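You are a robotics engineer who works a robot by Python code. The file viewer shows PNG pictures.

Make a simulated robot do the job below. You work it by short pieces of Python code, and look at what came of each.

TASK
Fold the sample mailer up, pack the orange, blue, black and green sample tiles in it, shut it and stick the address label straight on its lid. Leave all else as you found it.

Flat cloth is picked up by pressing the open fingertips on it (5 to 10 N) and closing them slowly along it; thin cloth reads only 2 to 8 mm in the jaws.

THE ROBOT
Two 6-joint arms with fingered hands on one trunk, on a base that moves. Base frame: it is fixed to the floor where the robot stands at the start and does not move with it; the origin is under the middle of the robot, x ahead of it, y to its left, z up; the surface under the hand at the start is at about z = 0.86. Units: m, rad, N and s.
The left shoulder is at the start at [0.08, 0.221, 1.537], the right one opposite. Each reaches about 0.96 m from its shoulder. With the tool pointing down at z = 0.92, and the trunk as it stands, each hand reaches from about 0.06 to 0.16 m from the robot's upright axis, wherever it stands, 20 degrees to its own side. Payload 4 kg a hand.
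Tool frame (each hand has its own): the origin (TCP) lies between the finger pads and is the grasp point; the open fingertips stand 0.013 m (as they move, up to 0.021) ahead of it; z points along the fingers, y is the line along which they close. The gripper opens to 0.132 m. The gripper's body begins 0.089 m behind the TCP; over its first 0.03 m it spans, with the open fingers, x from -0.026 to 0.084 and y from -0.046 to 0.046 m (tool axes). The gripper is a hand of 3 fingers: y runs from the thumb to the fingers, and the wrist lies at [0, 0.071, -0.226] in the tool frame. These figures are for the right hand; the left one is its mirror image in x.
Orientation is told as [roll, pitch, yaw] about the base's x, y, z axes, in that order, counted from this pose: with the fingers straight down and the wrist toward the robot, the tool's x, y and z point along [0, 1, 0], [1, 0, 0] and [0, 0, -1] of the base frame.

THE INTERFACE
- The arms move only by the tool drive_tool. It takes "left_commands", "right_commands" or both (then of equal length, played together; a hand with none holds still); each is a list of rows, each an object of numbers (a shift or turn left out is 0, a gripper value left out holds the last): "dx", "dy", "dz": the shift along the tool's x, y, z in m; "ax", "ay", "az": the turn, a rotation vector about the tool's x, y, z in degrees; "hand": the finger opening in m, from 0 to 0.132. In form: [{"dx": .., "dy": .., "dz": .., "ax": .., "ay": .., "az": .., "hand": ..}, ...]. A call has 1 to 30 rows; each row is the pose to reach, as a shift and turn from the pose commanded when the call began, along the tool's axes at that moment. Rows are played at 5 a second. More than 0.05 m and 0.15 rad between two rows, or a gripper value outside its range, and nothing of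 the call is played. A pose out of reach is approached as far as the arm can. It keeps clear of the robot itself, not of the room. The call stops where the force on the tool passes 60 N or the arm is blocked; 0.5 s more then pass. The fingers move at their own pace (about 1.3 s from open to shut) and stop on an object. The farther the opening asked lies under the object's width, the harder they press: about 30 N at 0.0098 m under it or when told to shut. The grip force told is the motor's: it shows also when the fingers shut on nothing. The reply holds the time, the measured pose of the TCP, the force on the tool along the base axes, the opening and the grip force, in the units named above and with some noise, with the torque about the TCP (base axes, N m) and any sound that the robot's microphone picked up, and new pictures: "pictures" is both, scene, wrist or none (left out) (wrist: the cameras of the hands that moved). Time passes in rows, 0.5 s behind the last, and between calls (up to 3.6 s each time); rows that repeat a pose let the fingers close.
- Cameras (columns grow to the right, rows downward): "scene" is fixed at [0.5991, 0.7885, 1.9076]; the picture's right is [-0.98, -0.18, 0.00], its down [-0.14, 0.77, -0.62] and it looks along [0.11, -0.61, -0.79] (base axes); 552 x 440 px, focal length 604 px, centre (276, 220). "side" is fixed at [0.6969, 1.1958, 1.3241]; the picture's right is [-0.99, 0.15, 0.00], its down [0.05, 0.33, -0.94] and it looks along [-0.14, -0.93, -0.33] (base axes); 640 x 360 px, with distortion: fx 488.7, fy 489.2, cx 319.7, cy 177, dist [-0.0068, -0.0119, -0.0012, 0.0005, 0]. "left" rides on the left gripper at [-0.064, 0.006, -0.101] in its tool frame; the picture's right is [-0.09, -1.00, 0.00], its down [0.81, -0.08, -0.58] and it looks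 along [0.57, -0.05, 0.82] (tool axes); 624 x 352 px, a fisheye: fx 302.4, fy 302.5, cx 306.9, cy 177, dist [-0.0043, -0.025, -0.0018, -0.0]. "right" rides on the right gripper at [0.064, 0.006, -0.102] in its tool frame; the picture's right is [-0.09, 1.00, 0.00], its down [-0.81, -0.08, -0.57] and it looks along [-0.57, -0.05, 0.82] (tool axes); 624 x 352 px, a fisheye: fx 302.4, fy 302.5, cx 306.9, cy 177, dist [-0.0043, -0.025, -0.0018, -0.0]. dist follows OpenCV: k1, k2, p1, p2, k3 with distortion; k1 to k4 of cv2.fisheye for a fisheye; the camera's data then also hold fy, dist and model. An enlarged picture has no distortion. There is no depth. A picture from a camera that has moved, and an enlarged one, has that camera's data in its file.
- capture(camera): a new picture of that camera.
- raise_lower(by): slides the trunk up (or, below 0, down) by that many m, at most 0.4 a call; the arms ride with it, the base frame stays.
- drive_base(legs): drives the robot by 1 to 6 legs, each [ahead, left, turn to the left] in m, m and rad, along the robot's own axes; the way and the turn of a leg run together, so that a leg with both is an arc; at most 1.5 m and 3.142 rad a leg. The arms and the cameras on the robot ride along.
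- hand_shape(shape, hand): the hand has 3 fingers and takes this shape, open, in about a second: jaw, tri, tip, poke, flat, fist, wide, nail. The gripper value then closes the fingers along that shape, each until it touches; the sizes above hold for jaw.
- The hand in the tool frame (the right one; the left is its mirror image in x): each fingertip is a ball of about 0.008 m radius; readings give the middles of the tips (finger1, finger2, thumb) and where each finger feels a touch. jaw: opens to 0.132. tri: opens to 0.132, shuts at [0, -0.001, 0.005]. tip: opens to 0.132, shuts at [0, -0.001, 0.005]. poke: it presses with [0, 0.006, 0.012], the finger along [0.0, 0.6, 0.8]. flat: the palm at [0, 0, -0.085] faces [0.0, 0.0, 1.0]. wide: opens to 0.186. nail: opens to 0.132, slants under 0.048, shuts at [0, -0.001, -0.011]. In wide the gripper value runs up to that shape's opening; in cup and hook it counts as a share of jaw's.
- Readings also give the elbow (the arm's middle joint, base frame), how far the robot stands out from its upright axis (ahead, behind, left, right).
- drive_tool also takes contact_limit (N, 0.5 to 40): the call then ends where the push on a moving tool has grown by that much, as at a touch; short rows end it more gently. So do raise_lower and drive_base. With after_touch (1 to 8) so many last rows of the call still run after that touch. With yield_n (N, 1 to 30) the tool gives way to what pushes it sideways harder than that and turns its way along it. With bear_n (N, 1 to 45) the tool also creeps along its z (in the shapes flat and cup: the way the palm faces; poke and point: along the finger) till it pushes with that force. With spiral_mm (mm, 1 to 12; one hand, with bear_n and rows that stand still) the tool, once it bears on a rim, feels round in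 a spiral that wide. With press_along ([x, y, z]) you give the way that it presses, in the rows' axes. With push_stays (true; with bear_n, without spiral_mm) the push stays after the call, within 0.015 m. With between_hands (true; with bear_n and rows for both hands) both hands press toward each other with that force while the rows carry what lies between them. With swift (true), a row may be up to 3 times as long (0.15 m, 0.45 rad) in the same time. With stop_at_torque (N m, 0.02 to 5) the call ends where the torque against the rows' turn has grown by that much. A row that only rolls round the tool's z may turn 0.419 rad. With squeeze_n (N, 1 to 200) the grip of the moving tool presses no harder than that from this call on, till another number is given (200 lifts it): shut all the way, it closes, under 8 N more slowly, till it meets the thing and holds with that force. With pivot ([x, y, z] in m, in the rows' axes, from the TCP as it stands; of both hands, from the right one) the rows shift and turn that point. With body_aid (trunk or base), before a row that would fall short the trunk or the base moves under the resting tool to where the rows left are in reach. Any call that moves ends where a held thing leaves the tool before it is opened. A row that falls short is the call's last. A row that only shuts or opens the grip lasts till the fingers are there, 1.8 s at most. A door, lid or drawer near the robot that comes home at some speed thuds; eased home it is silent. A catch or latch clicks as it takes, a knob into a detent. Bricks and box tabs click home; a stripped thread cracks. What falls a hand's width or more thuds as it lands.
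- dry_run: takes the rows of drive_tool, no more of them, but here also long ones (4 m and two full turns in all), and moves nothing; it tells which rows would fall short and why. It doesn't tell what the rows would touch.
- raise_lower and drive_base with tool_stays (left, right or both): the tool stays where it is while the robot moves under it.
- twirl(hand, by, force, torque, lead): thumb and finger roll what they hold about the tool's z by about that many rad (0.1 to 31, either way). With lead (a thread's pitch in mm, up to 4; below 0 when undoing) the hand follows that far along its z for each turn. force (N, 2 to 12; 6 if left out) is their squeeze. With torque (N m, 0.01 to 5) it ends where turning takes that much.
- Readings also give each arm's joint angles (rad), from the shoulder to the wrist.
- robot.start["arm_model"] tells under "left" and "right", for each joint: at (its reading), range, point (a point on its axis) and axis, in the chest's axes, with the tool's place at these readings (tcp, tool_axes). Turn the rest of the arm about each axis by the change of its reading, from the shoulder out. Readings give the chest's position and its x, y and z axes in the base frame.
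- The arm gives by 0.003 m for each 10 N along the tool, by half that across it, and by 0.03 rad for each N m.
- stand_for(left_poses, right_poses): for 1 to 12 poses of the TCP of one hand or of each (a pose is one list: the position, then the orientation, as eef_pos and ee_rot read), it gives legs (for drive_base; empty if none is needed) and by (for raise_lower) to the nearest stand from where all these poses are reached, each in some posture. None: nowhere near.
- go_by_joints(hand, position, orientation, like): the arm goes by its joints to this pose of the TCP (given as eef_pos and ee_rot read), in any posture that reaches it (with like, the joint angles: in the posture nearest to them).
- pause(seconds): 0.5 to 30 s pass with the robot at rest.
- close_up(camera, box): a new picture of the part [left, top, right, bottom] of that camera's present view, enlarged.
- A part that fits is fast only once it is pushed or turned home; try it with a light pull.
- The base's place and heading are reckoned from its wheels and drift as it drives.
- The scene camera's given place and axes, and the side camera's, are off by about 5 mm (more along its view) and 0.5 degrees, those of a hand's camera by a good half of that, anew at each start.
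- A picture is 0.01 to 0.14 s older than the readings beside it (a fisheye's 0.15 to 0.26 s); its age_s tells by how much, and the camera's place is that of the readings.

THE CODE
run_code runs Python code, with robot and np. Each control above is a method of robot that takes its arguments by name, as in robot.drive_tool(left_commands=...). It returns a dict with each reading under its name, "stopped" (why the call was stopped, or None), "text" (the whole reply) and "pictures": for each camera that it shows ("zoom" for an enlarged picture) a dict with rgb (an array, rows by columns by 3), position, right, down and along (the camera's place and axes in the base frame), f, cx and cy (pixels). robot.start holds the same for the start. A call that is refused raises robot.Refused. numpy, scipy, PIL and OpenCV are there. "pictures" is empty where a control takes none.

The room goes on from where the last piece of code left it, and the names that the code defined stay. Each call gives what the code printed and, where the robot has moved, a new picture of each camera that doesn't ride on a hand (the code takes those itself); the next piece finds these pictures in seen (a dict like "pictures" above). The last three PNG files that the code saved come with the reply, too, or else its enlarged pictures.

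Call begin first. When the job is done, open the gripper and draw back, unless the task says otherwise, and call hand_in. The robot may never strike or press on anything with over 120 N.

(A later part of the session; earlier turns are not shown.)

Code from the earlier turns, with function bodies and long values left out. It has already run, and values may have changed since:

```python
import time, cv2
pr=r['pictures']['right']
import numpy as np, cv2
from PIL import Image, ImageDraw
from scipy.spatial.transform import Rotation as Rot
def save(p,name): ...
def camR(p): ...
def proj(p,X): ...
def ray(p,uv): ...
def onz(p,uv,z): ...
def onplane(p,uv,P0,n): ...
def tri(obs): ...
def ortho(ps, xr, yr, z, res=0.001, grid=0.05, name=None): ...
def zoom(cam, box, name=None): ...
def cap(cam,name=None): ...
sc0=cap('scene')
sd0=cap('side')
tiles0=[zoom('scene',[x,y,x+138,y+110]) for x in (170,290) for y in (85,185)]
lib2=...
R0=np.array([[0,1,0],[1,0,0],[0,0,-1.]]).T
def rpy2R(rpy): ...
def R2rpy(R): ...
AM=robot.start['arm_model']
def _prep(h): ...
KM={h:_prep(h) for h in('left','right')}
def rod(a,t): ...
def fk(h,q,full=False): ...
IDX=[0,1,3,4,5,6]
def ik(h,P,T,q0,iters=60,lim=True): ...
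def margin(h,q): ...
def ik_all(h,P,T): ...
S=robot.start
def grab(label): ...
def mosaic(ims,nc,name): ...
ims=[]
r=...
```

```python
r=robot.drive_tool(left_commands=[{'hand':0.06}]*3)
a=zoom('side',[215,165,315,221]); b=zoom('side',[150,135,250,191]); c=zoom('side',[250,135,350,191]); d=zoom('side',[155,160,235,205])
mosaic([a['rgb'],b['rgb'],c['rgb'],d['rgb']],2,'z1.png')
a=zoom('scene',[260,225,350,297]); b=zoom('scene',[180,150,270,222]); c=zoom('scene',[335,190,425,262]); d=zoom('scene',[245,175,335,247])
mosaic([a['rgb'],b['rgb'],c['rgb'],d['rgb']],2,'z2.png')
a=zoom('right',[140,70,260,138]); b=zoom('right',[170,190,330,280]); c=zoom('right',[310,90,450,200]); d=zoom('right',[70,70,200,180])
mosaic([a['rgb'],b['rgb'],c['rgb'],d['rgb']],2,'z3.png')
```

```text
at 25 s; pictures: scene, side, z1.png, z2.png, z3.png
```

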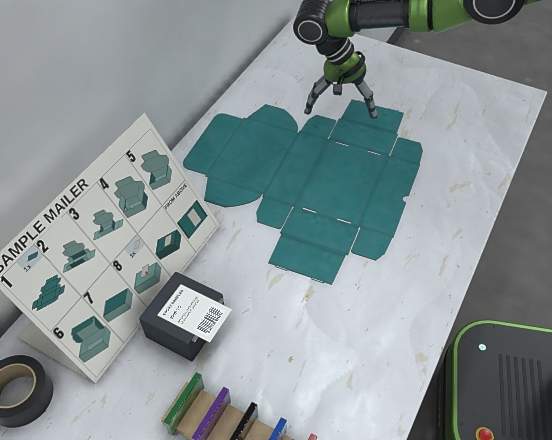

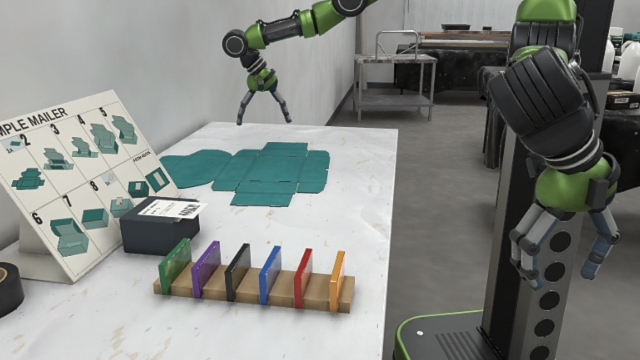

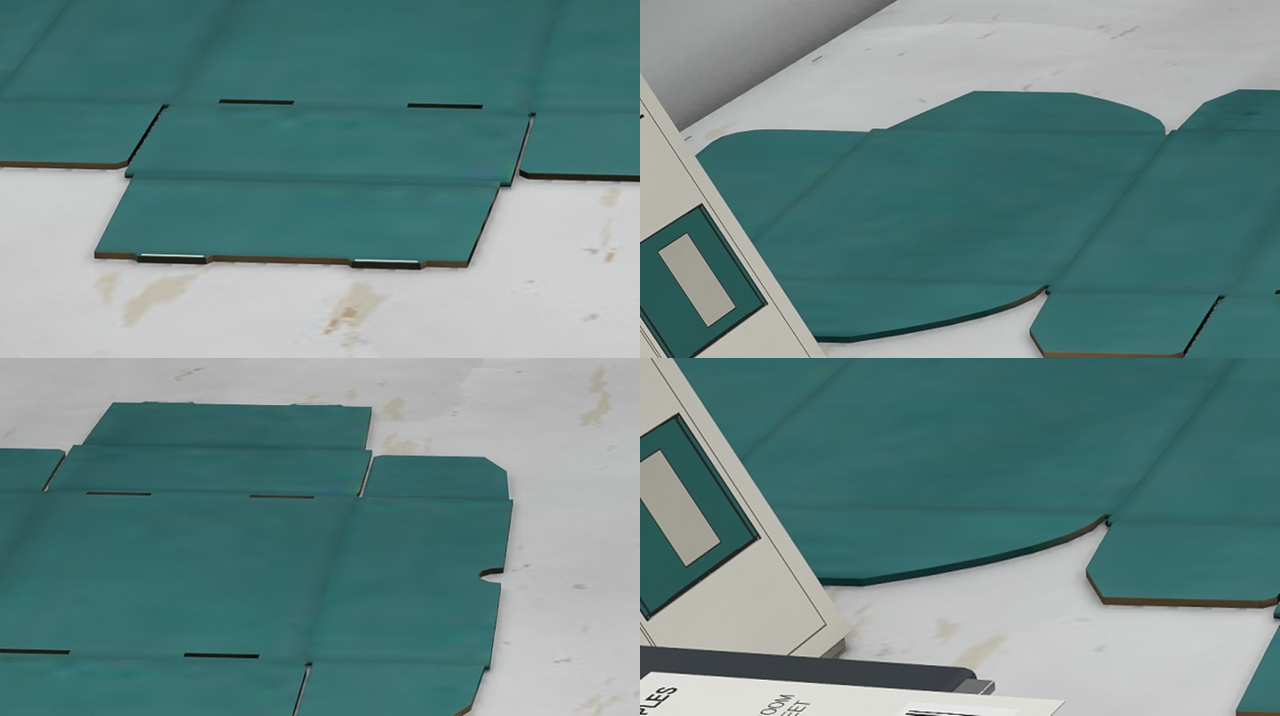

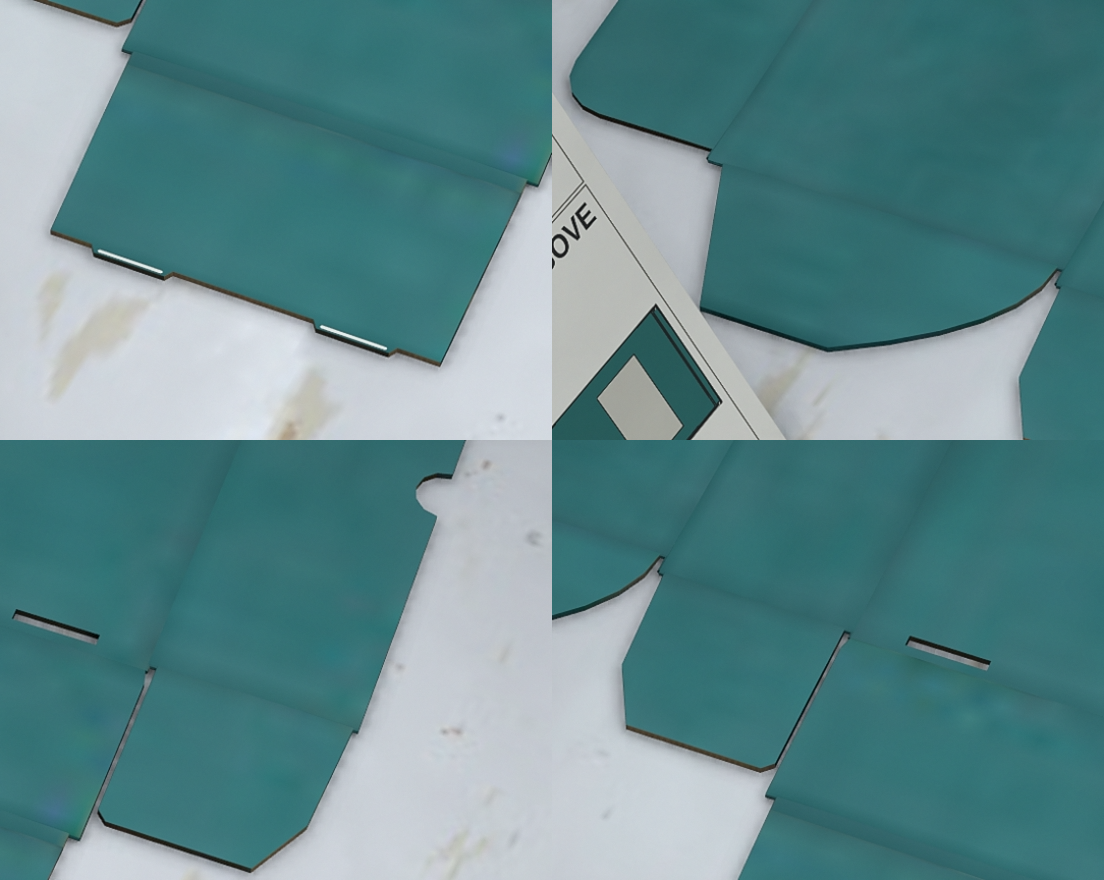

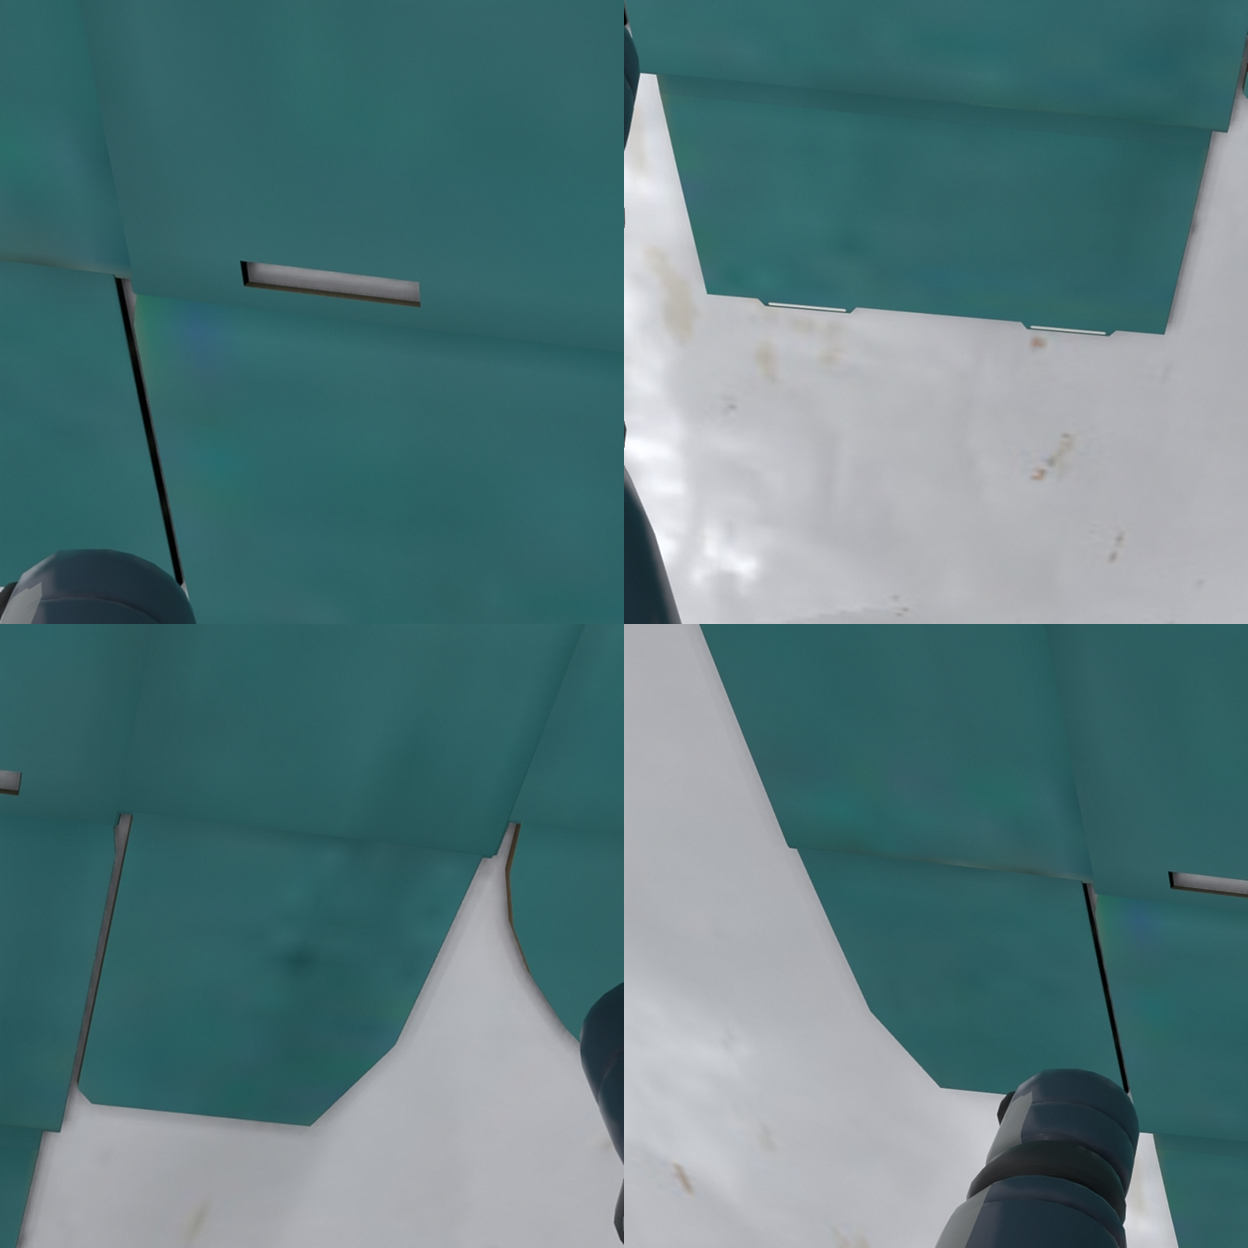

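```python
lib3 = r'''
HANDS=('left','right')
ST={}      # last readings
CMD={}     # commanded pose (P,R,gap) per hand
def upd(r):
    for k,v in r.items():
        if k not in('pictures',): ST[k]=v
    return r
def meas(h): return np.array(ST[h+'_eef_pos'],float), rpy2R(ST[h+'_ee_rot'])
def sync(h):
    P,R=meas(h); g=CMD[h][2] if h in CMD else ST[h+'_finger_gap']; CMD[h]=(P,R,g)
def chest():
    return np.array(ST['chest position'],float), np.array(ST['chest axes'],float).T
def tips(h):
    P,R=meas(h); return P+np.array(ST[h+'_fingertips'])@R.T
def slerp(Ra,Rb,t): return Rot.from_rotvec(t*Rot.from_matrix(Rb@Ra.T).as_rotvec()).as_matrix()@Ra
def ang(Ra,Rb): return float(np.linalg.norm(Rot.from_matrix(Rb@Ra.T).as_rotvec()))
def plan(wl=None,wr=None,step=0.03,rstep=0.12):
    """waypoints (P,R,g) per hand (None = keep); played together; gives dense lists"""
    W={h:w for h,w in(('left',wl),('right',wr)) if w}
    n=max(len(w) for w in W.values()); cur={h:CMD[h] for h in W}; out={h:[] for h in W}
    for i in range(n):
        nx={}
        for h,w in W.items():
            a=w[i] if i<len(w) and w[i] is not None else (None,None,None)
            a=tuple(a)+(None,)*(3-len(a))
            nx[h]=(np.array(a[0],float) if a[0] is not None else cur[h][0], a[1] if a[1] is not None else cur[h][1], a[2] if a[2] is not None else cur[h][2])
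        k=max([1]+[int(np.ceil(max(np.linalg.norm(nx[h][0]-cur[h][0])/step,ang(cur[h][1],nx[h][1])/rstep)-1e-6)) for h in W])
        for j in range(1,k+1):
            t=j/k
            for h in W: out[h].append((cur[h][0]+(nx[h][0]-cur[h][0])*t, slerp(cur[h][1],nx[h][1],t), cur[h][2]+(nx[h][2]-cur[h][2])*t))
        cur=nx
    return out
def torows(h,lst):
    P0,R0_,g0=CMD[h]; rows=[]; gl=g0
    for P,R,g in lst:
        d=R0_.T@(P-P0); a=np.degrees(Rot.from_matrix(R0_.T@R).as_rotvec())
        row=dict(dx=float(d[0]),dy=float(d[1]),dz=float(d[2]),ax=float(a[0]),ay=float(a[1]),az=float(a[2]))
        if abs(g-gl)>1e-6: row['hand']=float(max(0,g)); gl=g
        rows.append(row)
    return rows
def ikpath(h,lst,q=None):
    C,A=chest(); q=np.array(ST[h+'_joint angles'] if q is None else q,float); qs=[]; worst=0; mm=9
    for P,R,g in lst:
        q,e=ik(h,A.T@(P-C),A.T@R,q); qs.append(q); worst=max(worst,e); mm=min(mm,margin(h,q))
    return np.array(qs),worst,mm
def status(hs=HANDS):
    for h in hs:
        P,R=meas(h); c=CMD[h]
        print(' ',h,'P',np.round(P,4),'err mm',np.round(1000*(P-c[0]),1),'rot err %.3f'%ang(R,c[1]),'F',ST[h+'_force'],'gap',ST[h+'_finger_gap'],'grip',ST[h+'_grip_force'],{k:v for k,v in ST.items() if k.startswith(h) and 'touch' in k})
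KNOWN=None
def extra(r):
    for l in r['text'].split('\n'):
        k=l.split(':')[0]
        if k not in robot.start and l.strip(): print('   >',l)
def go(wl=None,wr=None,step=0.03,rstep=0.12,hold=0,check=True,quiet=False,**kw):
    D=plan(wl,wr,step,rstep)
    for h in D: D[h]+= [D[h][-1]]*hold
    if check:
        for h in D:
            qs,w,mm=ikpath(h,D[h])
            if w>0.004: raise RuntimeError('%s path not reachable: err %.4f, last q %s'%(h,w,np.round(qs[-1],2)))
    n=len(next(iter(D.values()))); r=None
    for i in range(0,n,30):
        args={h+'_commands':torows(h,D[h][i:i+30]) for h in D}
        for k in list(ST):
            if k not in robot.start: ST.pop(k)
        r=upd(robot.drive_tool(**args,**kw))
        for h in D: CMD[h]=D[h][i:i+30][-1]
        if not quiet or r['stopped']: extra(r)
        if r['stopped']:
            print('STOPPED:',r['stopped'])
            for h in D: sync(h)
            break
    if not quiet: status(tuple(D))
    return r
def goh(h,w,**kw): return go(wl=w,**kw) if h=='left' else go(wr=w,**kw)
def rest(s=0.5):
    for k in list(ST):
        if k not in robot.start: ST.pop(k)
    return upd(robot.pause(seconds=s))
def Rz(d): return Rot.from_euler('z',d,degrees=True).as_matrix()
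def ori(yaw,tilt=0,side=0):
    """yaw: heading of tool y (deg, base); tilt>0: fingers point toward that heading (thumb low); side>0: fingers point to the left of that heading"""
    return Rz(yaw)@Rot.from_euler('x',side,degrees=True).as_matrix()@Rot.from_euler('y',-tilt,degrees=True).as_matrix()@R0
'''
open('lib3.py','w').write(lib3); exec(lib3)
np.set_printoptions(precision=4,suppress=True,linewidth=160)
rest(); sync('left'); sync('right'); CMD['left']=CMD['left'][:2]+(0.06,); CMD['right']=CMD['right'][:2]+(0.132,)
print(ori(0,30)[:,2], ori(0,0,20)[:,2])
P=CMD['left'][0]; d=sd0['position']-(P+[0,0,0.04]); d/=np.linalg.norm(d)
yaw=np.degrees(np.arctan2(d[1],d[0]))-90; side=np.degrees(np.arcsin(d[2]))
R=ori(yaw,15,side); print(R[:,0],d)
print(ikpath('left',plan([(P,R)])['left'])[1:])
r=go([(P,R,0.132)],hold=3)
```

```text
[ 0.5    0.    -0.866] [ 0.      0.342  -0.9397]
[0.5602 0.7185 0.4122] [0.5602 0.7185 0.4122]
(1.2301798640905124e-05, 0.08485420823716683)
   > left_mean force: [0.15, -0.08, 0.12]
   > right_mean force: [-0.13, 0.01, -0.06]
   > left joints allow a turn about the tool's z of: [1.047, -1.222]
  left P [0.3201 0.7111 1.0056] err mm [ 0.3 -1.  -1. ] rot err 0.005 F [-0.6, 0.3, 0.2] gap 0.1314 grip 0.1 {}
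at 28 s; pictures: scene, side
```

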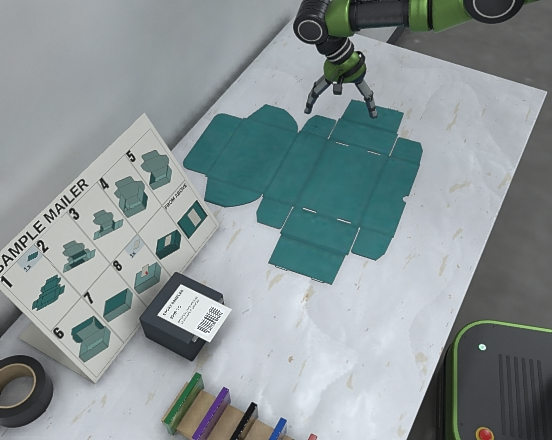

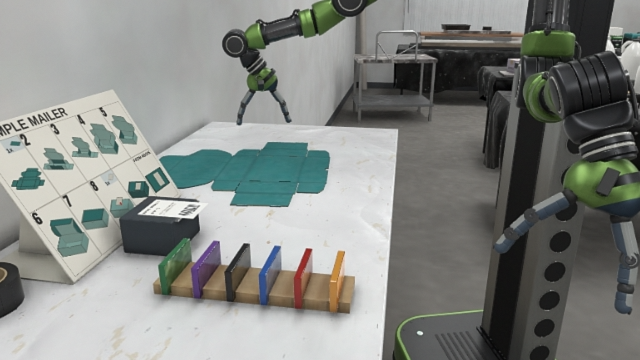

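```python
P=np.array([0.42,0.70,1.05]); d=sd0['position']-(P+[0,0,0.04]); d/=np.linalg.norm(d)
R=ori(np.degrees(np.arctan2(d[1],d[0]))-90,20,np.degrees(np.arcsin(d[2])))
r=go([(P,R,0.132)],hold=3)
def bbox(cam_p,pts,m=4):
    uv=proj(cam_p,pts); h,w=cam_p['rgb'].shape[:2]
    return [max(0,uv[:,0].min()-m),max(0,uv[:,1].min()-m),min(w,uv[:,0].max()+m),min(h,uv[:,1].max()+m)]
def toolview(h,label,yr=(-0.11,0.11),zr=(-0.15,0.03),res=0.0004,grid=0.02,x0=0.0):
    P,R=meas(h)
    ys=np.arange(yr[0],yr[1],res); zs=np.arange(zr[0],zr[1],res); Z,Y=np.meshgrid(zs,ys,indexing='ij')
    W=P+np.stack([np.full_like(Y,x0),Y,Z],-1)@R.T
    p=zoom('side',bbox(sd0,W[[0,0,-1,-1],[0,-1,0,-1]],1))
    uv=proj(p,W).astype(np.float32); im=cv2.remap(p['rgb'],uv[...,0],uv[...,1],cv2.INTER_CUBIC)
    I=Image.fromarray(im); D=ImageDraw.Draw(I)
    for y in np.arange(np.ceil(yr[0]/grid)*grid,yr[1],grid):
        D.text(((y-yr[0])/res-8,0),'%d'%round(y*1000),fill=(255,255,0))
        for z in np.arange(np.ceil(zr[0]/grid)*grid,zr[1],grid):
            c,r_=(y-yr[0])/res,(z-zr[0])/res; D.ellipse([c-1,r_-1,c+1,r_+1],fill=(255,0,0))
    for z in np.arange(np.ceil(zr[0]/grid)*grid,zr[1],grid): D.text((0,(z-zr[0])/res-5),'%d'%round(z*1000),fill=(255,255,0))
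    for t in ST[h+'_fingertips']:
        c,r_=(t[1]-yr[0])/res,(t[2]-zr[0])/res; q=0.008/res; D.ellipse([c-q,r_-q,c+q,r_+q],outline=(0,255,0))
    D.text((30,20),label,fill=(255,255,255))
    return np.array(I)
ims=[]
for g in [0.132,0.09,0.06,0.03,0.012,0.003]:
    go([(None,None,g)],hold=3,quiet=True); print(g,ST['left_fingertips'],ST['left_grip_force']); ims.append(toolview('left','jaw %.3f'%g))
mosaic(ims,3,'z1.png')
```

```text
> left_mean force: [0.79, -0.5, 0.01]
   > right_mean force: [-0.05, 0.32, -0.2]
   > left joints allow a turn about the tool's z of: [1.396, -0.873]
  left P [0.4204 0.6985 1.0495] err mm [ 0.4 -1.5 -0.5] rot err 0.005 F [-0.3, 0.9, 0.2] gap 0.1314 grip 0.2 {}
0.132 [[-0.0118, 0.0734, 0.0042], [0.0125, 0.0736, 0.0045], [-0.0007, -0.0751, 0.0034]] 0.1
0.09 [[-0.0119, 0.0535, 0.0064], [0.0115, 0.053, 0.0061], [0.0, -0.0537, 0.0033]] 0.1
0.06 [[-0.0125, 0.0371, 0.0046], [0.0116, 0.0356, 0.0059], [0.0001, -0.038, 0.0037]] 0.1
0.03 [[-0.0116, 0.0232, 0.0061], [0.0117, 0.023, 0.0054], [-0.0002, -0.0241, 0.0038]] 0.0
0.012 [[-0.0123, 0.0143, 0.0056], [0.0125, 0.0135, 0.0051], [0.0002, -0.0157, 0.0038]] 0.0
0.003 [[-0.0116, 0.0088, 0.005], [0.0117, 0.0089, 0.005], [-0.0002, -0.0102, 0.004]] 0.1
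at 39 s; pictures: scene, side, z1.png
```

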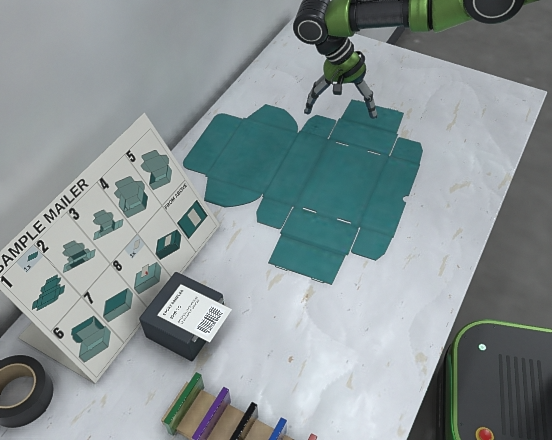

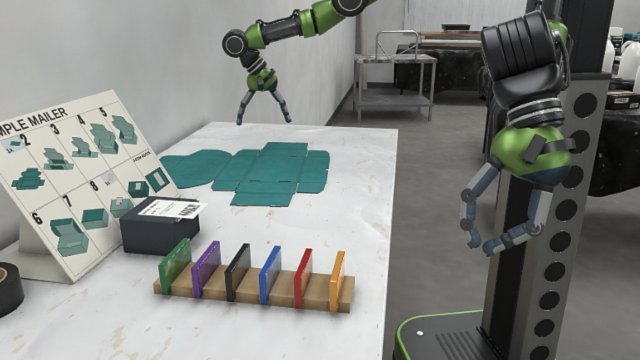

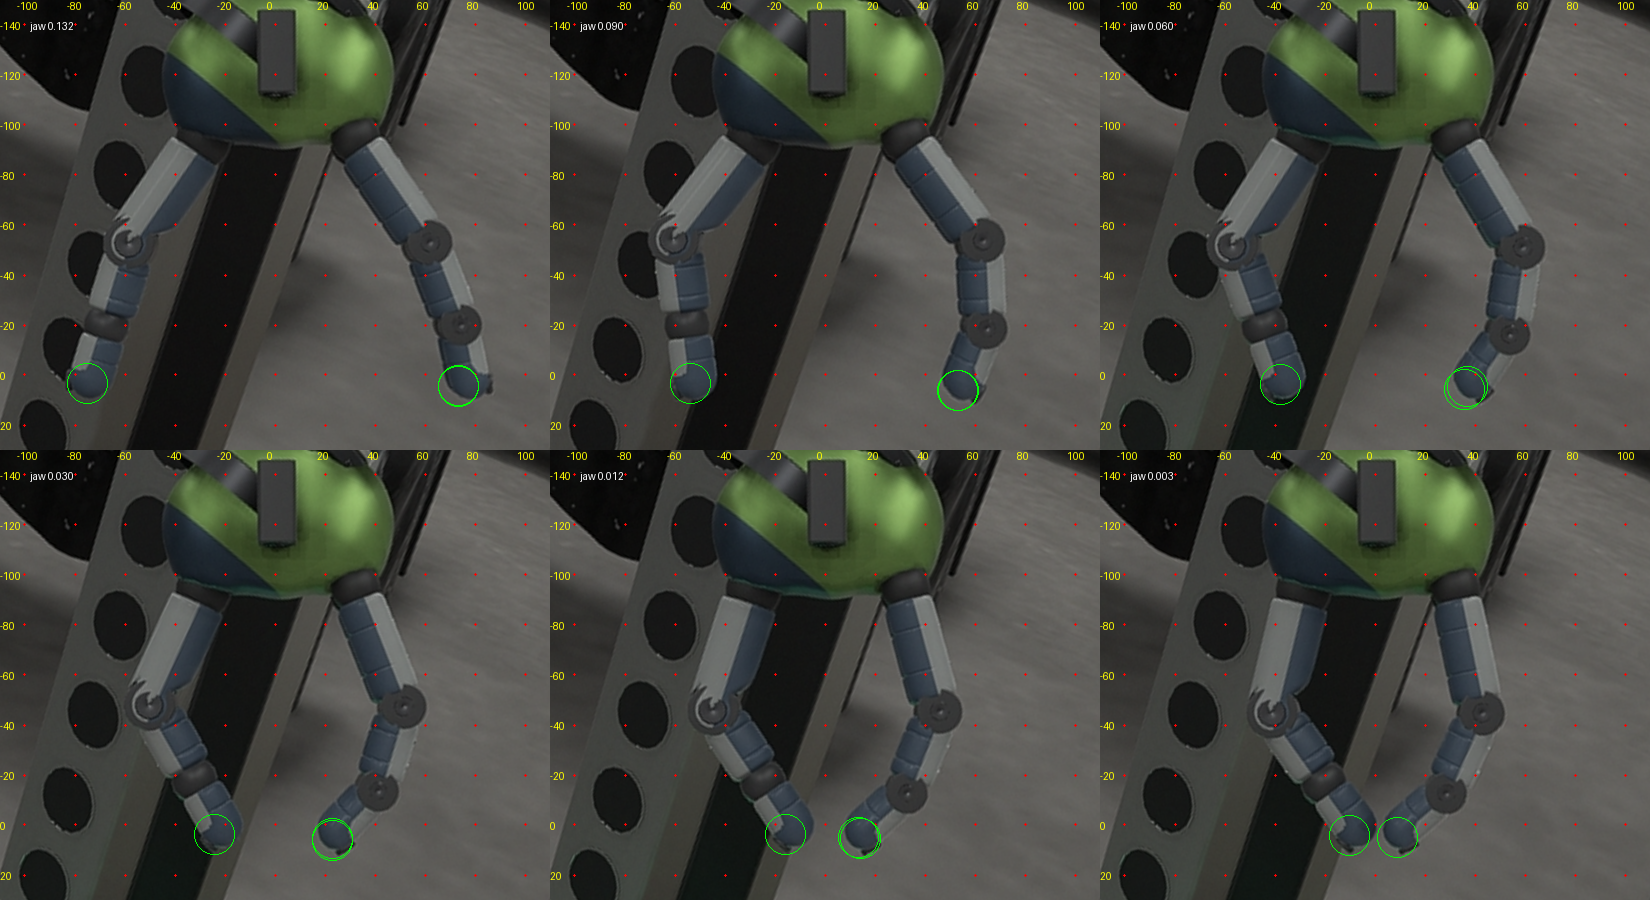

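```python
ims=[]
def bright(a,g=1.7): return np.clip(a.astype(float)*g,0,255).astype(np.uint8)
go([(np.array([0.52,0.80,1.15]),)],hold=2,quiet=True)
P=CMD['left'][0]; d=sd0['position']-(P); d/=np.linalg.norm(d)
R=ori(np.degrees(np.arctan2(d[1],d[0]))-90,25,np.degrees(np.arcsin(d[2])))
go([(None,R,0.06)],hold=3)
ims.append(bright(toolview('left','jaw .06 thumb',yr=(-0.062,-0.018),zr=(-0.024,0.02),res=0.00008,grid=0.005)))
ims.append(bright(toolview('left','jaw .06 fing',yr=(0.018,0.062),zr=(-0.024,0.02),res=0.00008,grid=0.005,x0=0.012)))
go([(None,None,0.132)],hold=3,quiet=True)
ims.append(bright(toolview('left','jaw .132 thumb',yr=(-0.097,-0.053),zr=(-0.024,0.02),res=0.00008,grid=0.005)))
ims.append(bright(toolview('left','jaw .132 fing',yr=(0.053,0.097),zr=(-0.024,0.02),res=0.00008,grid=0.005,x0=0.012)))
mosaic(ims,2,'z1.png')
```

```text
> left_mean force: [0.7, -0.19, -0.53]
   > right_mean force: [-0.12, 0.32, -0.11]
   > left joints allow a turn about the tool's z of: [1.571, -2.094]
  left P [0.5207 0.8012 1.1488] err mm [ 0.7  1.2 -1.2] rot err 0.002 F [-0.1, -0.6, 0.1] gap 0.0593 grip 0.1 {}
at 43 s; pictures: scene, side, z1.png
```

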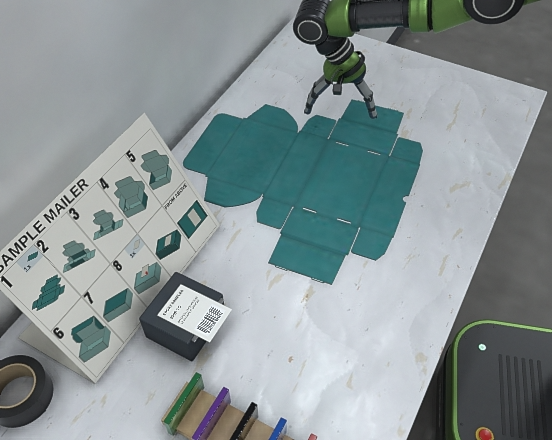

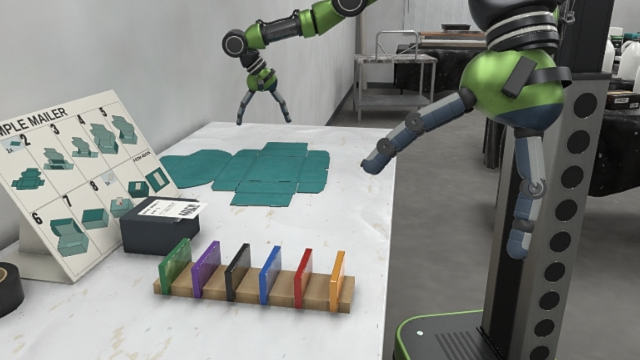

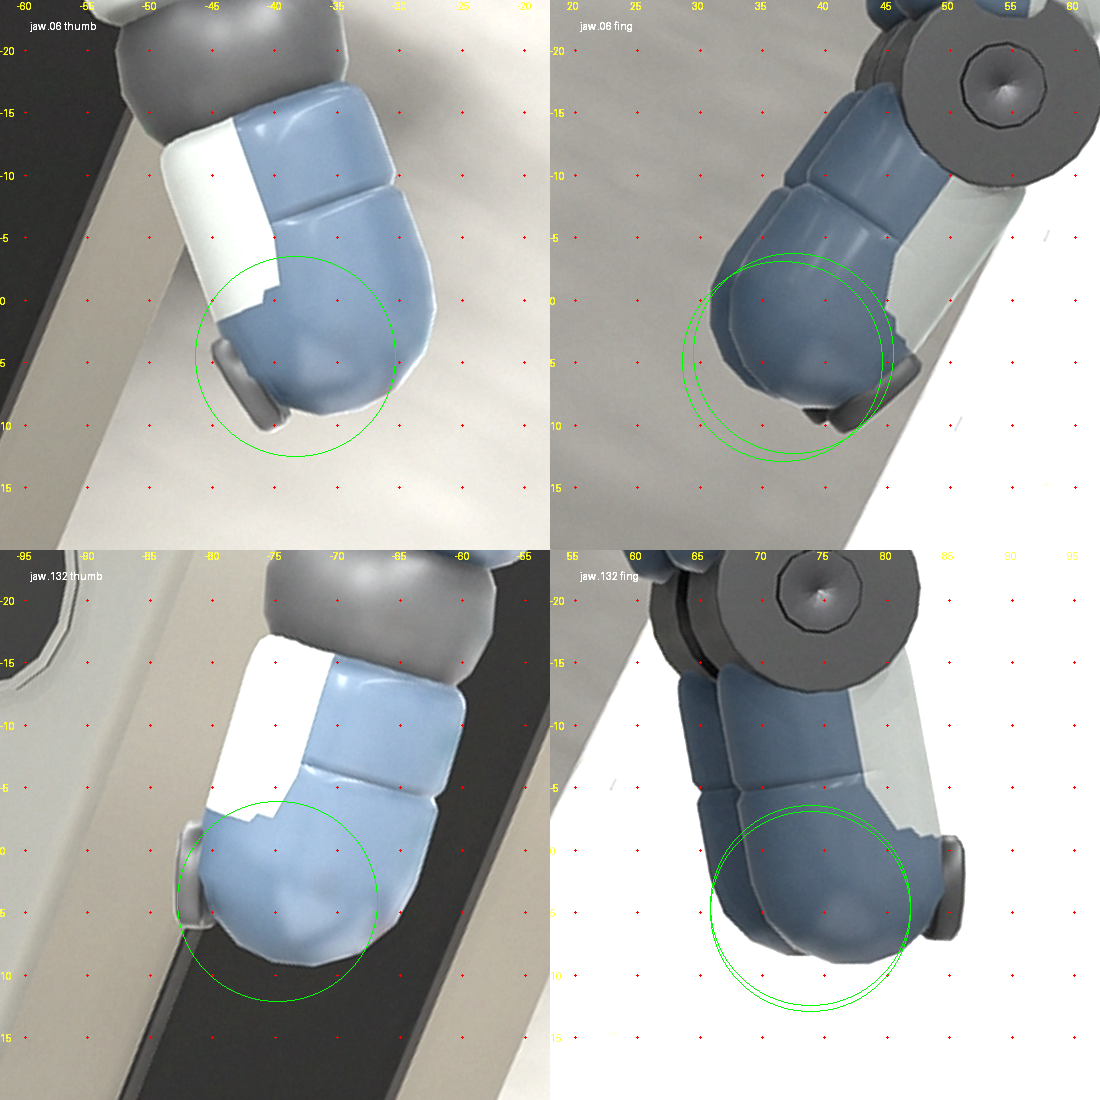

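```python
go([(np.array([0.40,0.55,1.15]),ori(0,35),0.06)],hold=2)
# fine ortho of the blank in its own frame
def frame(x,y,yaw): return dict(o=np.array([x,y,0.]),yaw=yaw,R=Rz(yaw))
def W(u,v,z,F=None):
    F=F or BF; return F['o']+F['R']@np.array([u,v,0.])+np.array([0,0,ZT+z])
def B(P,F=None):
    F=F or BF; q=(np.asarray(P)-F['o'])@F['R']; q[...,2]-=ZT; return q
def orthoB(ps,ur,vr,z,res=0.0005,grid=0.02,name=None,lines=None,F=None):
    F=F or BF
    if isinstance(ps,dict): ps=[ps]
    us=np.arange(ur[1],ur[0],-res); vs=np.arange(vr[1],vr[0],-res)
    U,V=np.meshgrid(us,vs,indexing='ij'); P=np.stack([U,V,np.zeros_like(U)],-1)@F['R'].T+F['o']+[0,0,ZT+z]
    out=np.zeros(U.shape+(3,),np.uint8)
    for p in ps:
        uv=proj(p,P).astype(np.float32); h,w=p['rgb'].shape[:2]
        im=cv2.remap(p['rgb'],uv[...,0],uv[...,1],cv2.INTER_CUBIC)
        ok=(uv[...,0]>=0)&(uv[...,0]<=w-1)&(uv[...,1]>=0)&(uv[...,1]<=h-1); out[ok]=im[ok]
    I=Image.fromarray(out); D=ImageDraw.Draw(I)
    if grid:
        for u in np.arange(np.ceil(ur[0]/grid)*grid,ur[1],grid):
            r=(ur[1]-u)/res; D.text((2,r-5),'%d'%round(u*1000),fill=(255,0,0))
            for v in np.arange(np.ceil(vr[0]/grid)*grid,vr[1],grid):
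                c=(vr[1]-v)/res; D.point([(c,r),(c+1,r),(c-1,r),(c,r+1),(c,r-1)],fill=(255,0,0))
        for v in np.arange(np.ceil(vr[0]/grid)*grid,vr[1],grid):
            D.text(((vr[1]-v)/res-8,2),'%d'%round(v*1000),fill=(255,0,0))
    for L in lines or []:
        D.line([((vr[1]-v)/res,(ur[1]-u)/res) for u,v in L],fill=(255,255,0))
    if name: I.save(name)
    return np.array(I)
ZT=0.86; BF=frame(0.6155,-0.168,-11.9)
tiles0=[zoom('scene',[x,y,x+92,y+73]) for x in (175,260,345) for y in (90,155,220)]
orthoB([sc0]+tiles0,(-0.18,0.40),(-0.3,0.3),0.003,res=0.0005,name='z1.png')
pr=cap('right')
orthoB([pr],(-0.18,0.40),(-0.3,0.3),0.003,res=0.0005,name='z2.png');
```

```text
Traceback (most recent call last):
  File "code13", line 2, in <module>
    go([(np.array([0.40,0.55,1.15]),ori(0,35),0.06)],hold=2)
    ~~^^^^^^^^^^^^^^^^^^^^^^^^^^^^^^^^^^^^^^^^^^^^^^^^^^^^^^
RuntimeError: left path not reachable: err 0.1363, last q [ 0.92  0.25  0.    2.07 -0.1  -2.01 -0.99]
at 43 s; pictures: none, as the robot has not moved
```

```python
lib4=r'''
def frame(x,y,yaw): return dict(o=np.array([x,y,0.]),yaw=yaw,R=Rz(yaw))
def W(u,v,z,F=None):
    F=F or BF; return F['o']+F['R']@np.array([u,v,0.])+np.array([0,0,ZT+z])
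def B(P,F=None):
    F=F or BF; q=(np.asarray(P)-F['o'])@F['R']; q[...,2]-=ZT; return q
def orthoB(ps,ur,vr,z,res=0.0005,grid=0.02,name=None,lines=None,F=None):
    F=F or BF
    if isinstance(ps,dict): ps=[ps]
    us=np.arange(ur[1],ur[0],-res); vs=np.arange(vr[1],vr[0],-res)
    U,V=np.meshgrid(us,vs,indexing='ij'); P=np.stack([U,V,np.zeros_like(U)],-1)@F['R'].T+F['o']+[0,0,ZT+z]
    out=np.zeros(U.shape+(3,),np.uint8)
    for p in ps:
        uv=proj(p,P).astype(np.float32); h,w=p['rgb'].shape[:2]
        im=cv2.remap(p['rgb'],uv[...,0],uv[...,1],cv2.INTER_CUBIC)
        ok=(uv[...,0]>=0)&(uv[...,0]<=w-1)&(uv[...,1]>=0)&(uv[...,1]<=h-1); out[ok]=im[ok]
    I=Image.fromarray(out); D=ImageDraw.Draw(I)
    if grid:
        for u in np.arange(np.ceil(ur[0]/grid)*grid,ur[1],grid):
            r=(ur[1]-u)/res; D.text((2,r-5),'%d'%round(u*1000),fill=(255,0,0))
            for v in np.arange(np.ceil(vr[0]/grid)*grid,vr[1],grid):
                c=(vr[1]-v)/res; D.point([(c,r),(c+1,r),(c-1,r),(c,r+1),(c,r-1)],fill=(255,0,0))
        for v in np.arange(np.ceil(vr[0]/grid)*grid,vr[1],grid):
            D.text(((vr[1]-v)/res-8,2),'%d'%round(v*1000),fill=(255,0,0))
    for L in lines or []:
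        D.line([((vr[1]-v)/res,(ur[1]-u)/res) for u,v in L],fill=(255,255,0))
    if name: I.save(name)
    return np.array(I)
'''
open('lib4.py','w').write(lib4); exec(lib4)
ZT=0.86; BF=frame(0.6155,-0.168,-11.9)
tiles0=[zoom('scene',[x,y,x+92,y+73]) for x in (175,260,345) for y in (90,155,220)]
orthoB([sc0]+tiles0,(-0.18,0.40),(-0.3,0.3),0.003,res=0.0005,name='z1.png')
pr=cap('right')
orthoB([pr],(-0.18,0.40),(-0.3,0.3),0.003,res=0.0005,name='z2.png')
t0=time.time()
# workspace of right arm: chest frame
for dist in (0.5,0.6,0.7):
  print('dist',dist)
  for tilt in (-20,0,20,40,60):
    s=''
    for yaw in range(-180,180,30):
        T=ori(yaw,tilt); P=np.array([dist,-0.03,0.88-1.587])
        best=-1
        for q0 in ([0,0.8,0,1.0,0,-1.3,np.radians(yaw)*0.9],[0,0.8,0,1.0,0,-1.3,-np.radians(yaw)*0.9]):
            q,e=ik('right',P,T,q0,40)
            if e<1e-3: best=max(best,margin('right',q))
        s+=' %5.2f'%best if best>=0 else '   -- '
    print('tilt %3d'%tilt,s)
print('yaw     ',''.join(' %5d'%y for y in range(-180,180,30)),time.time()-t0)
```

```text
dist 0.5
tilt -20   1.12  0.45  1.17  0.72  0.18   --    --    --    --    --   0.51  0.88
tilt   0   0.60  0.04  0.86  0.81  0.53  0.34  0.29  0.20  0.29  0.40  0.62  0.93
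tilt  20   0.35   --   0.56  0.83  0.65  0.48  0.36  0.33  0.39  0.54  0.72  0.90
tilt  40    --    --    --   0.58  0.76  0.70  0.67  0.67  0.68  0.72  0.79  0.39
tilt  60    --    --    --    --   0.42  0.91  1.07  1.05  1.01  0.84   --    -- 
dist 0.6
tilt -20   0.92  0.86  0.74   --    --    --    --    --    --    --    --   0.57
tilt   0   0.55  0.22  0.67   --    --    --    --    --    --    --    --   0.59
tilt  20    --    --    --    --    --    --    --    --    --    --    --    -- 
tilt  40    --    --    --    --    --   0.62  0.78  0.77  0.73   --    --    -- 
tilt  60    --    --    --    --    --   0.49  0.90  0.95  0.70   --    --    -- 
dist 0.7
tilt -20    --    --    --    --    --    --    --    --    --    --    --    -- 
tilt   0    --    --    --    --    --    --    --    --    --    --    --    -- 
tilt  20    --    --    --    --    --    --    --    --    --    --    --    -- 
tilt  40    --    --    --    --    --    --    --    --    --    --    --    -- 
tilt  60    --    --    --    --    --    --    --    --    --    --    --    -- 
yaw        -180  -150  -120   -90   -60   -30     0    30    60    90   120   150 8.563754081726074
at 43 s; pictures: z1.png, z2.png
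```

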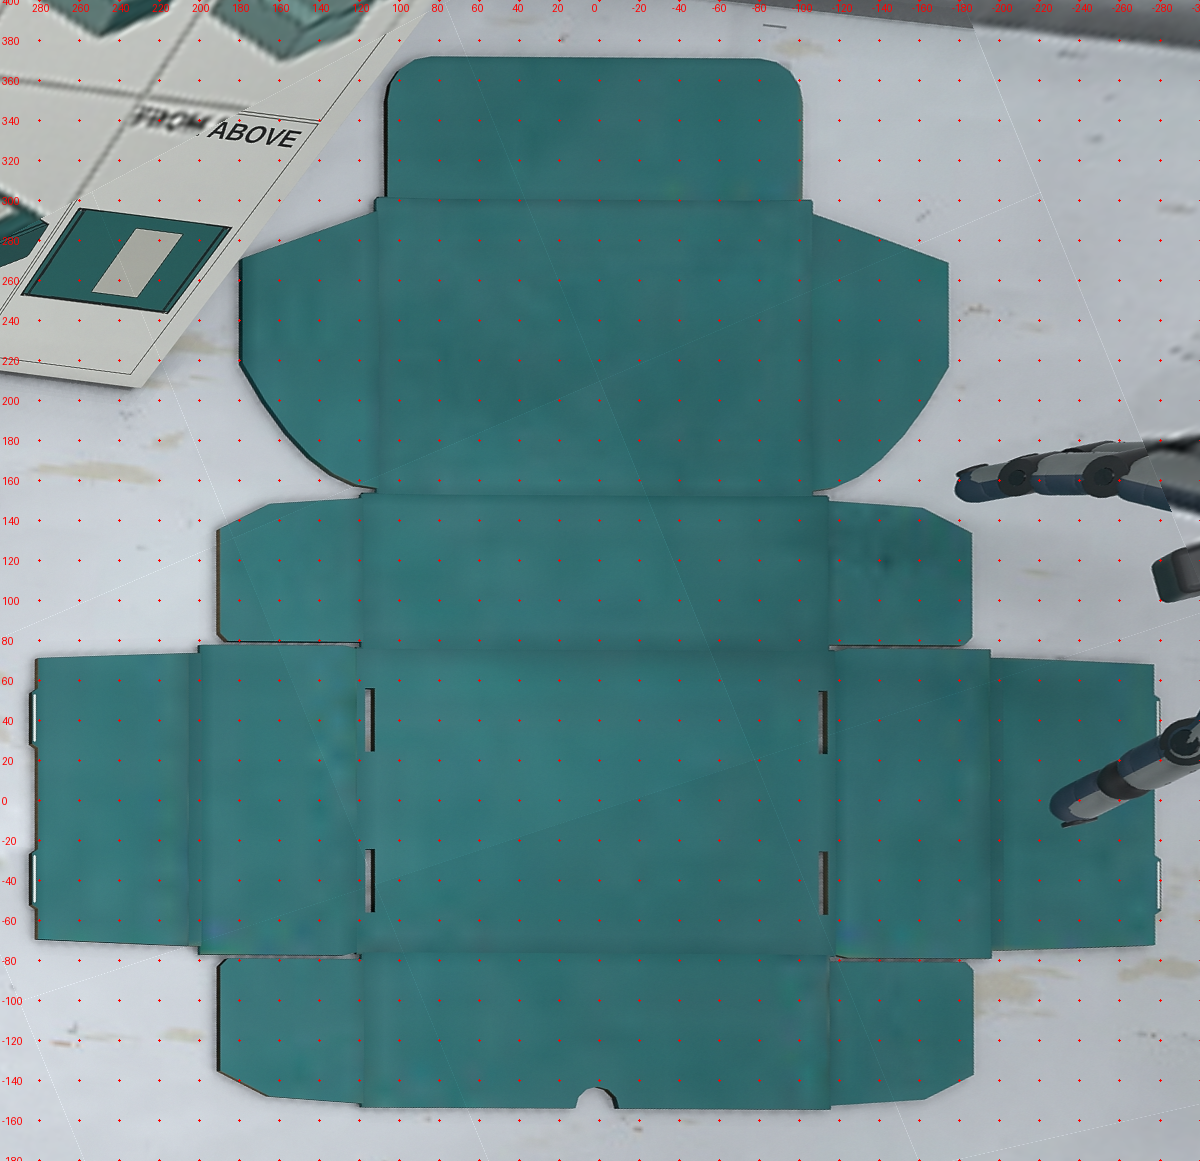

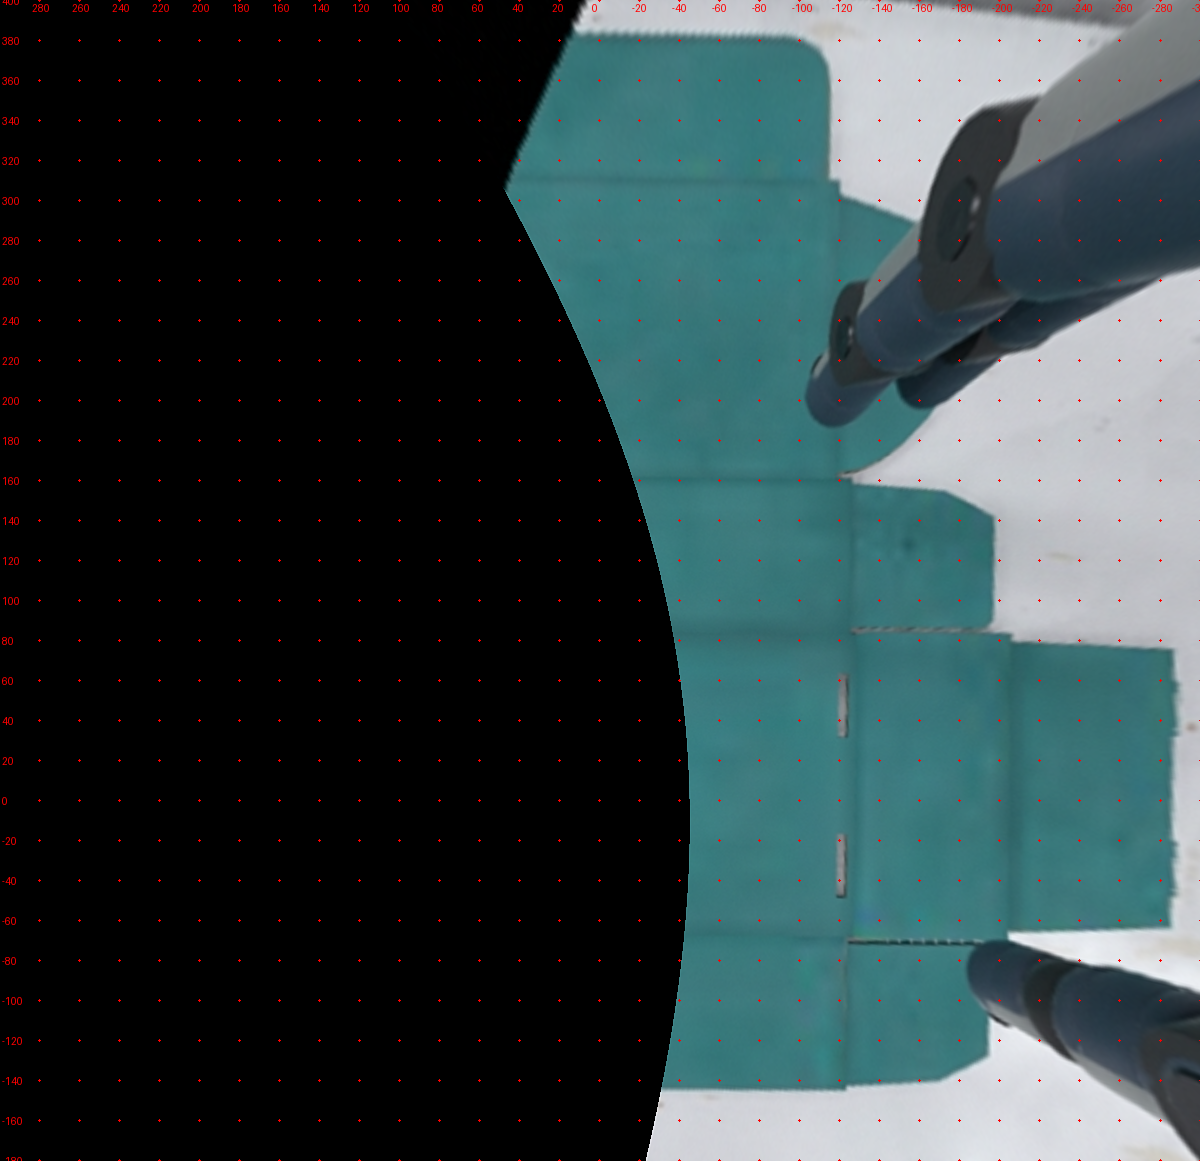

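```python
for cz in (1.50,1.42,1.34):
 for dist in (0.5,0.6,0.7):
  print('chest z',cz,'dist',dist)
  for tilt in (-20,0,20,40,60):
    s=''
    for yaw in range(-180,180,30):
        T=ori(yaw,tilt); P=np.array([dist,-0.03,0.90-cz])
        best=-1
        for q0 in ([0,0.8,0,1.0,0,-1.3,np.radians(yaw)*0.9],[0,0.8,0,1.0,0,-1.3,-np.radians(yaw)*0.9]):
            q,e=ik('right',P,T,q0,25)
            if e<1e-3: best=max(best,margin('right',q))
        s+=' %5.2f'%best if best>=0 else '   -- '
    print('tilt %3d'%tilt,s)
print('yaw     ',''.join(' %5d'%y for y in range(-180,180,30)))
```

```text
chest z 1.5 dist 0.5
tilt -20   0.79  0.13  0.93  0.55  0.16   --    --    --    --    --   0.29  0.72
tilt   0   0.43  0.00  0.66  0.55  0.24   --    --    --    --   0.08  0.36  0.67
tilt  20   0.29   --   0.48  0.50  0.33  0.15  0.02   --   0.06  0.21  0.39  0.56
tilt  40   0.22   --   0.38  0.46  0.40  0.36  0.35  0.34  0.35  0.37  0.42  0.48
tilt  60    --    --    --   0.48  0.46  0.57  0.75  0.82  0.68  0.52  0.45  0.44
chest z 1.5 dist 0.6
tilt -20   0.67  0.31  1.03  0.59   --    --    --    --    --    --   0.47  0.87
tilt   0   0.36  0.11  0.77  0.62  0.36  0.21   --    --   0.23  0.29  0.52  0.81
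tilt  20   0.24  0.05  0.59  0.62  0.43  0.26  0.14  0.13  0.21  0.37  0.56  0.73
tilt  40    --    --    --   0.56  0.54  0.45  0.41  0.40  0.43  0.50  0.63   -- 
tilt  60    --    --    --    --   0.67  0.68  0.80  0.82  0.72  0.65   --    -- 
chest z 1.5 dist 0.7
tilt -20   0.68  0.52  0.74   --    --    --    --    --    --    --    --   0.66
tilt   0   0.36  0.24  0.52   --    --    --    --    --    --    --    --   0.46
tilt  20    --    --    --    --    --    --    --    --    --    --    --    -- 
tilt  40    --    --    --    --    --   0.57  0.58  0.57  0.63   --    --    -- 
tilt  60    --    --    --    --    --   0.64  0.91  0.92  0.73   --    --    -- 
chest z 1.42 dist 0.5
tilt -20   0.60  0.06  0.70  0.43  0.03   --    --    --    --    --   0.17  0.59
tilt   0   0.35   --   0.55  0.37  0.07   --    --    --    --    --   0.18  0.48
tilt  20   0.26   --   0.42  0.29  0.11   --    --    --    --   0.00  0.18  0.34
tilt  40   0.22   --   0.27  0.22  0.17  0.13  0.12  0.11  0.12  0.14  0.19  0.24
tilt  60   0.18   --   0.26  0.20  0.23  0.35  0.52  0.59  0.46  0.30  0.21  0.21
chest z 1.42 dist 0.6
tilt -20   0.48  0.19  0.88  0.46  0.12   --    --    --    --   0.05  0.33  0.74
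tilt   0   0.28  0.07  0.65  0.43  0.16   --    --    --    --   0.07  0.34  0.61
tilt  20   0.21  0.03  0.54  0.39  0.21  0.03   --    --    --   0.14  0.33  0.50
tilt  40   0.16  0.01  0.46  0.39  0.29  0.22  0.18  0.17  0.20  0.26  0.35  0.47
tilt  60    --    --    --   0.25  0.39  0.45  0.56  0.59  0.49  0.40  0.43   -- 
chest z 1.42 dist 0.7
tilt -20   0.44  0.31  0.96  0.54   --    --    --    --    --    --   0.34  0.90
tilt   0   0.26  0.16  0.79  0.62   --    --    --    --    --    --   0.59  0.81
tilt  20   0.18  0.12  0.29  0.42  0.48  0.29  0.18  0.17  0.27  0.45  0.44  0.32
tilt  40    --    --    --    --   0.56  0.39  0.32  0.32  0.37  0.52   --    -- 
tilt  60    --    --    --    --    --   0.61  0.66  0.67  0.61  0.44   --    -- 
chest z 1.34 dist 0.5
tilt -20   0.44  0.01  0.52  0.31   --    --    --    --    --    --   0.07  0.46
tilt   0   0.28   --   0.44  0.20   --    --    --    --    --    --   0.02  0.30
tilt  20   0.23   --   0.21  0.08   --    --    --    --    --    --    --   0.14
tilt  40   0.07   --   0.06  0.01   --    --    --    --    --    --    --   0.03
tilt  60   0.01   --    --    --   0.02  0.14  0.29  0.34  0.23  0.09  0.00   -- 
chest z 1.34 dist 0.6
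tilt -20   0.35  0.11  0.71  0.35   --    --    --    --    --    --   0.22  0.61
tilt   0   0.22  0.04  0.51  0.27   --    --    --    --    --    --   0.18  0.44
tilt  20   0.18  0.02  0.34  0.19  0.01   --    --    --    --    --   0.13  0.29
tilt  40   0.16  0.01  0.26  0.17  0.07  0.00   --    --    --   0.05  0.13  0.23
tilt  60    --    --    --   0.20  0.17  0.24  0.34  0.36  0.28  0.19  0.18   -- 
chest z 1.34 dist 0.7
tilt -20   0.31  0.21  0.81  0.45   --    --    --    --    --    --   0.41  0.76
tilt   0   0.20  0.12  0.65  0.42  0.22   --    --    --    --   0.20  0.39  0.62
tilt  20   0.16  0.09  0.59  0.42  0.22  0.04   --    --   0.02  0.19  0.39  0.57
tilt  40    --    --    --   0.23  0.29  0.17  0.10  0.10  0.15  0.27  0.44   -- 
tilt  60    --    --    --    --   0.41  0.39  0.44  0.44  0.39  0.39   --    -- 
yaw        -180  -150  -120   -90   -60   -30     0    30    60    90   120   150
at 43 s; pictures: none, as the robot has not moved
```

```python
go(wr=[(np.array([0.60,-0.30,1.06]),ori(0,45),0.132)],wl=[(np.array([0.52,0.60,1.15]),ori(0,50),0.132)],hold=1)
r=upd(robot.drive_base(legs=[[0.064,-0.059,0],[0,0,-0.21]])); extra(r); print(r['stopped'],r['robot x, y, heading'],r['chest position'])
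r=upd(robot.raise_lower(by=-0.045)); print(r['stopped'],r['chest position'],r['chest axes'])
rest(); sync('left'); sync('right'); status()
```

```text
Traceback (most recent call last):
  File "code16", line 2, in <module>
    go(wr=[(np.array([0.60,-0.30,1.06]),ori(0,45),0.132)],wl=[(np.array([0.52,0.60,1.15]),ori(0,50),0.132)],hold=1)
    ~~^^^^^^^^^^^^^^^^^^^^^^^^^^^^^^^^^^^^^^^^^^^^^^^^^^^^^^^^^^^^^^^^^^^^^^^^^^^^^^^^^^^^^^^^^^^^^^^^^^^^^^^^^^^^^
RuntimeError: right path not reachable: err 0.0626, last q [ 0.19  0.13  0.    1.84  0.02 -1.89 -0.18]
at 43 s; pictures: none, as the robot has not moved
```

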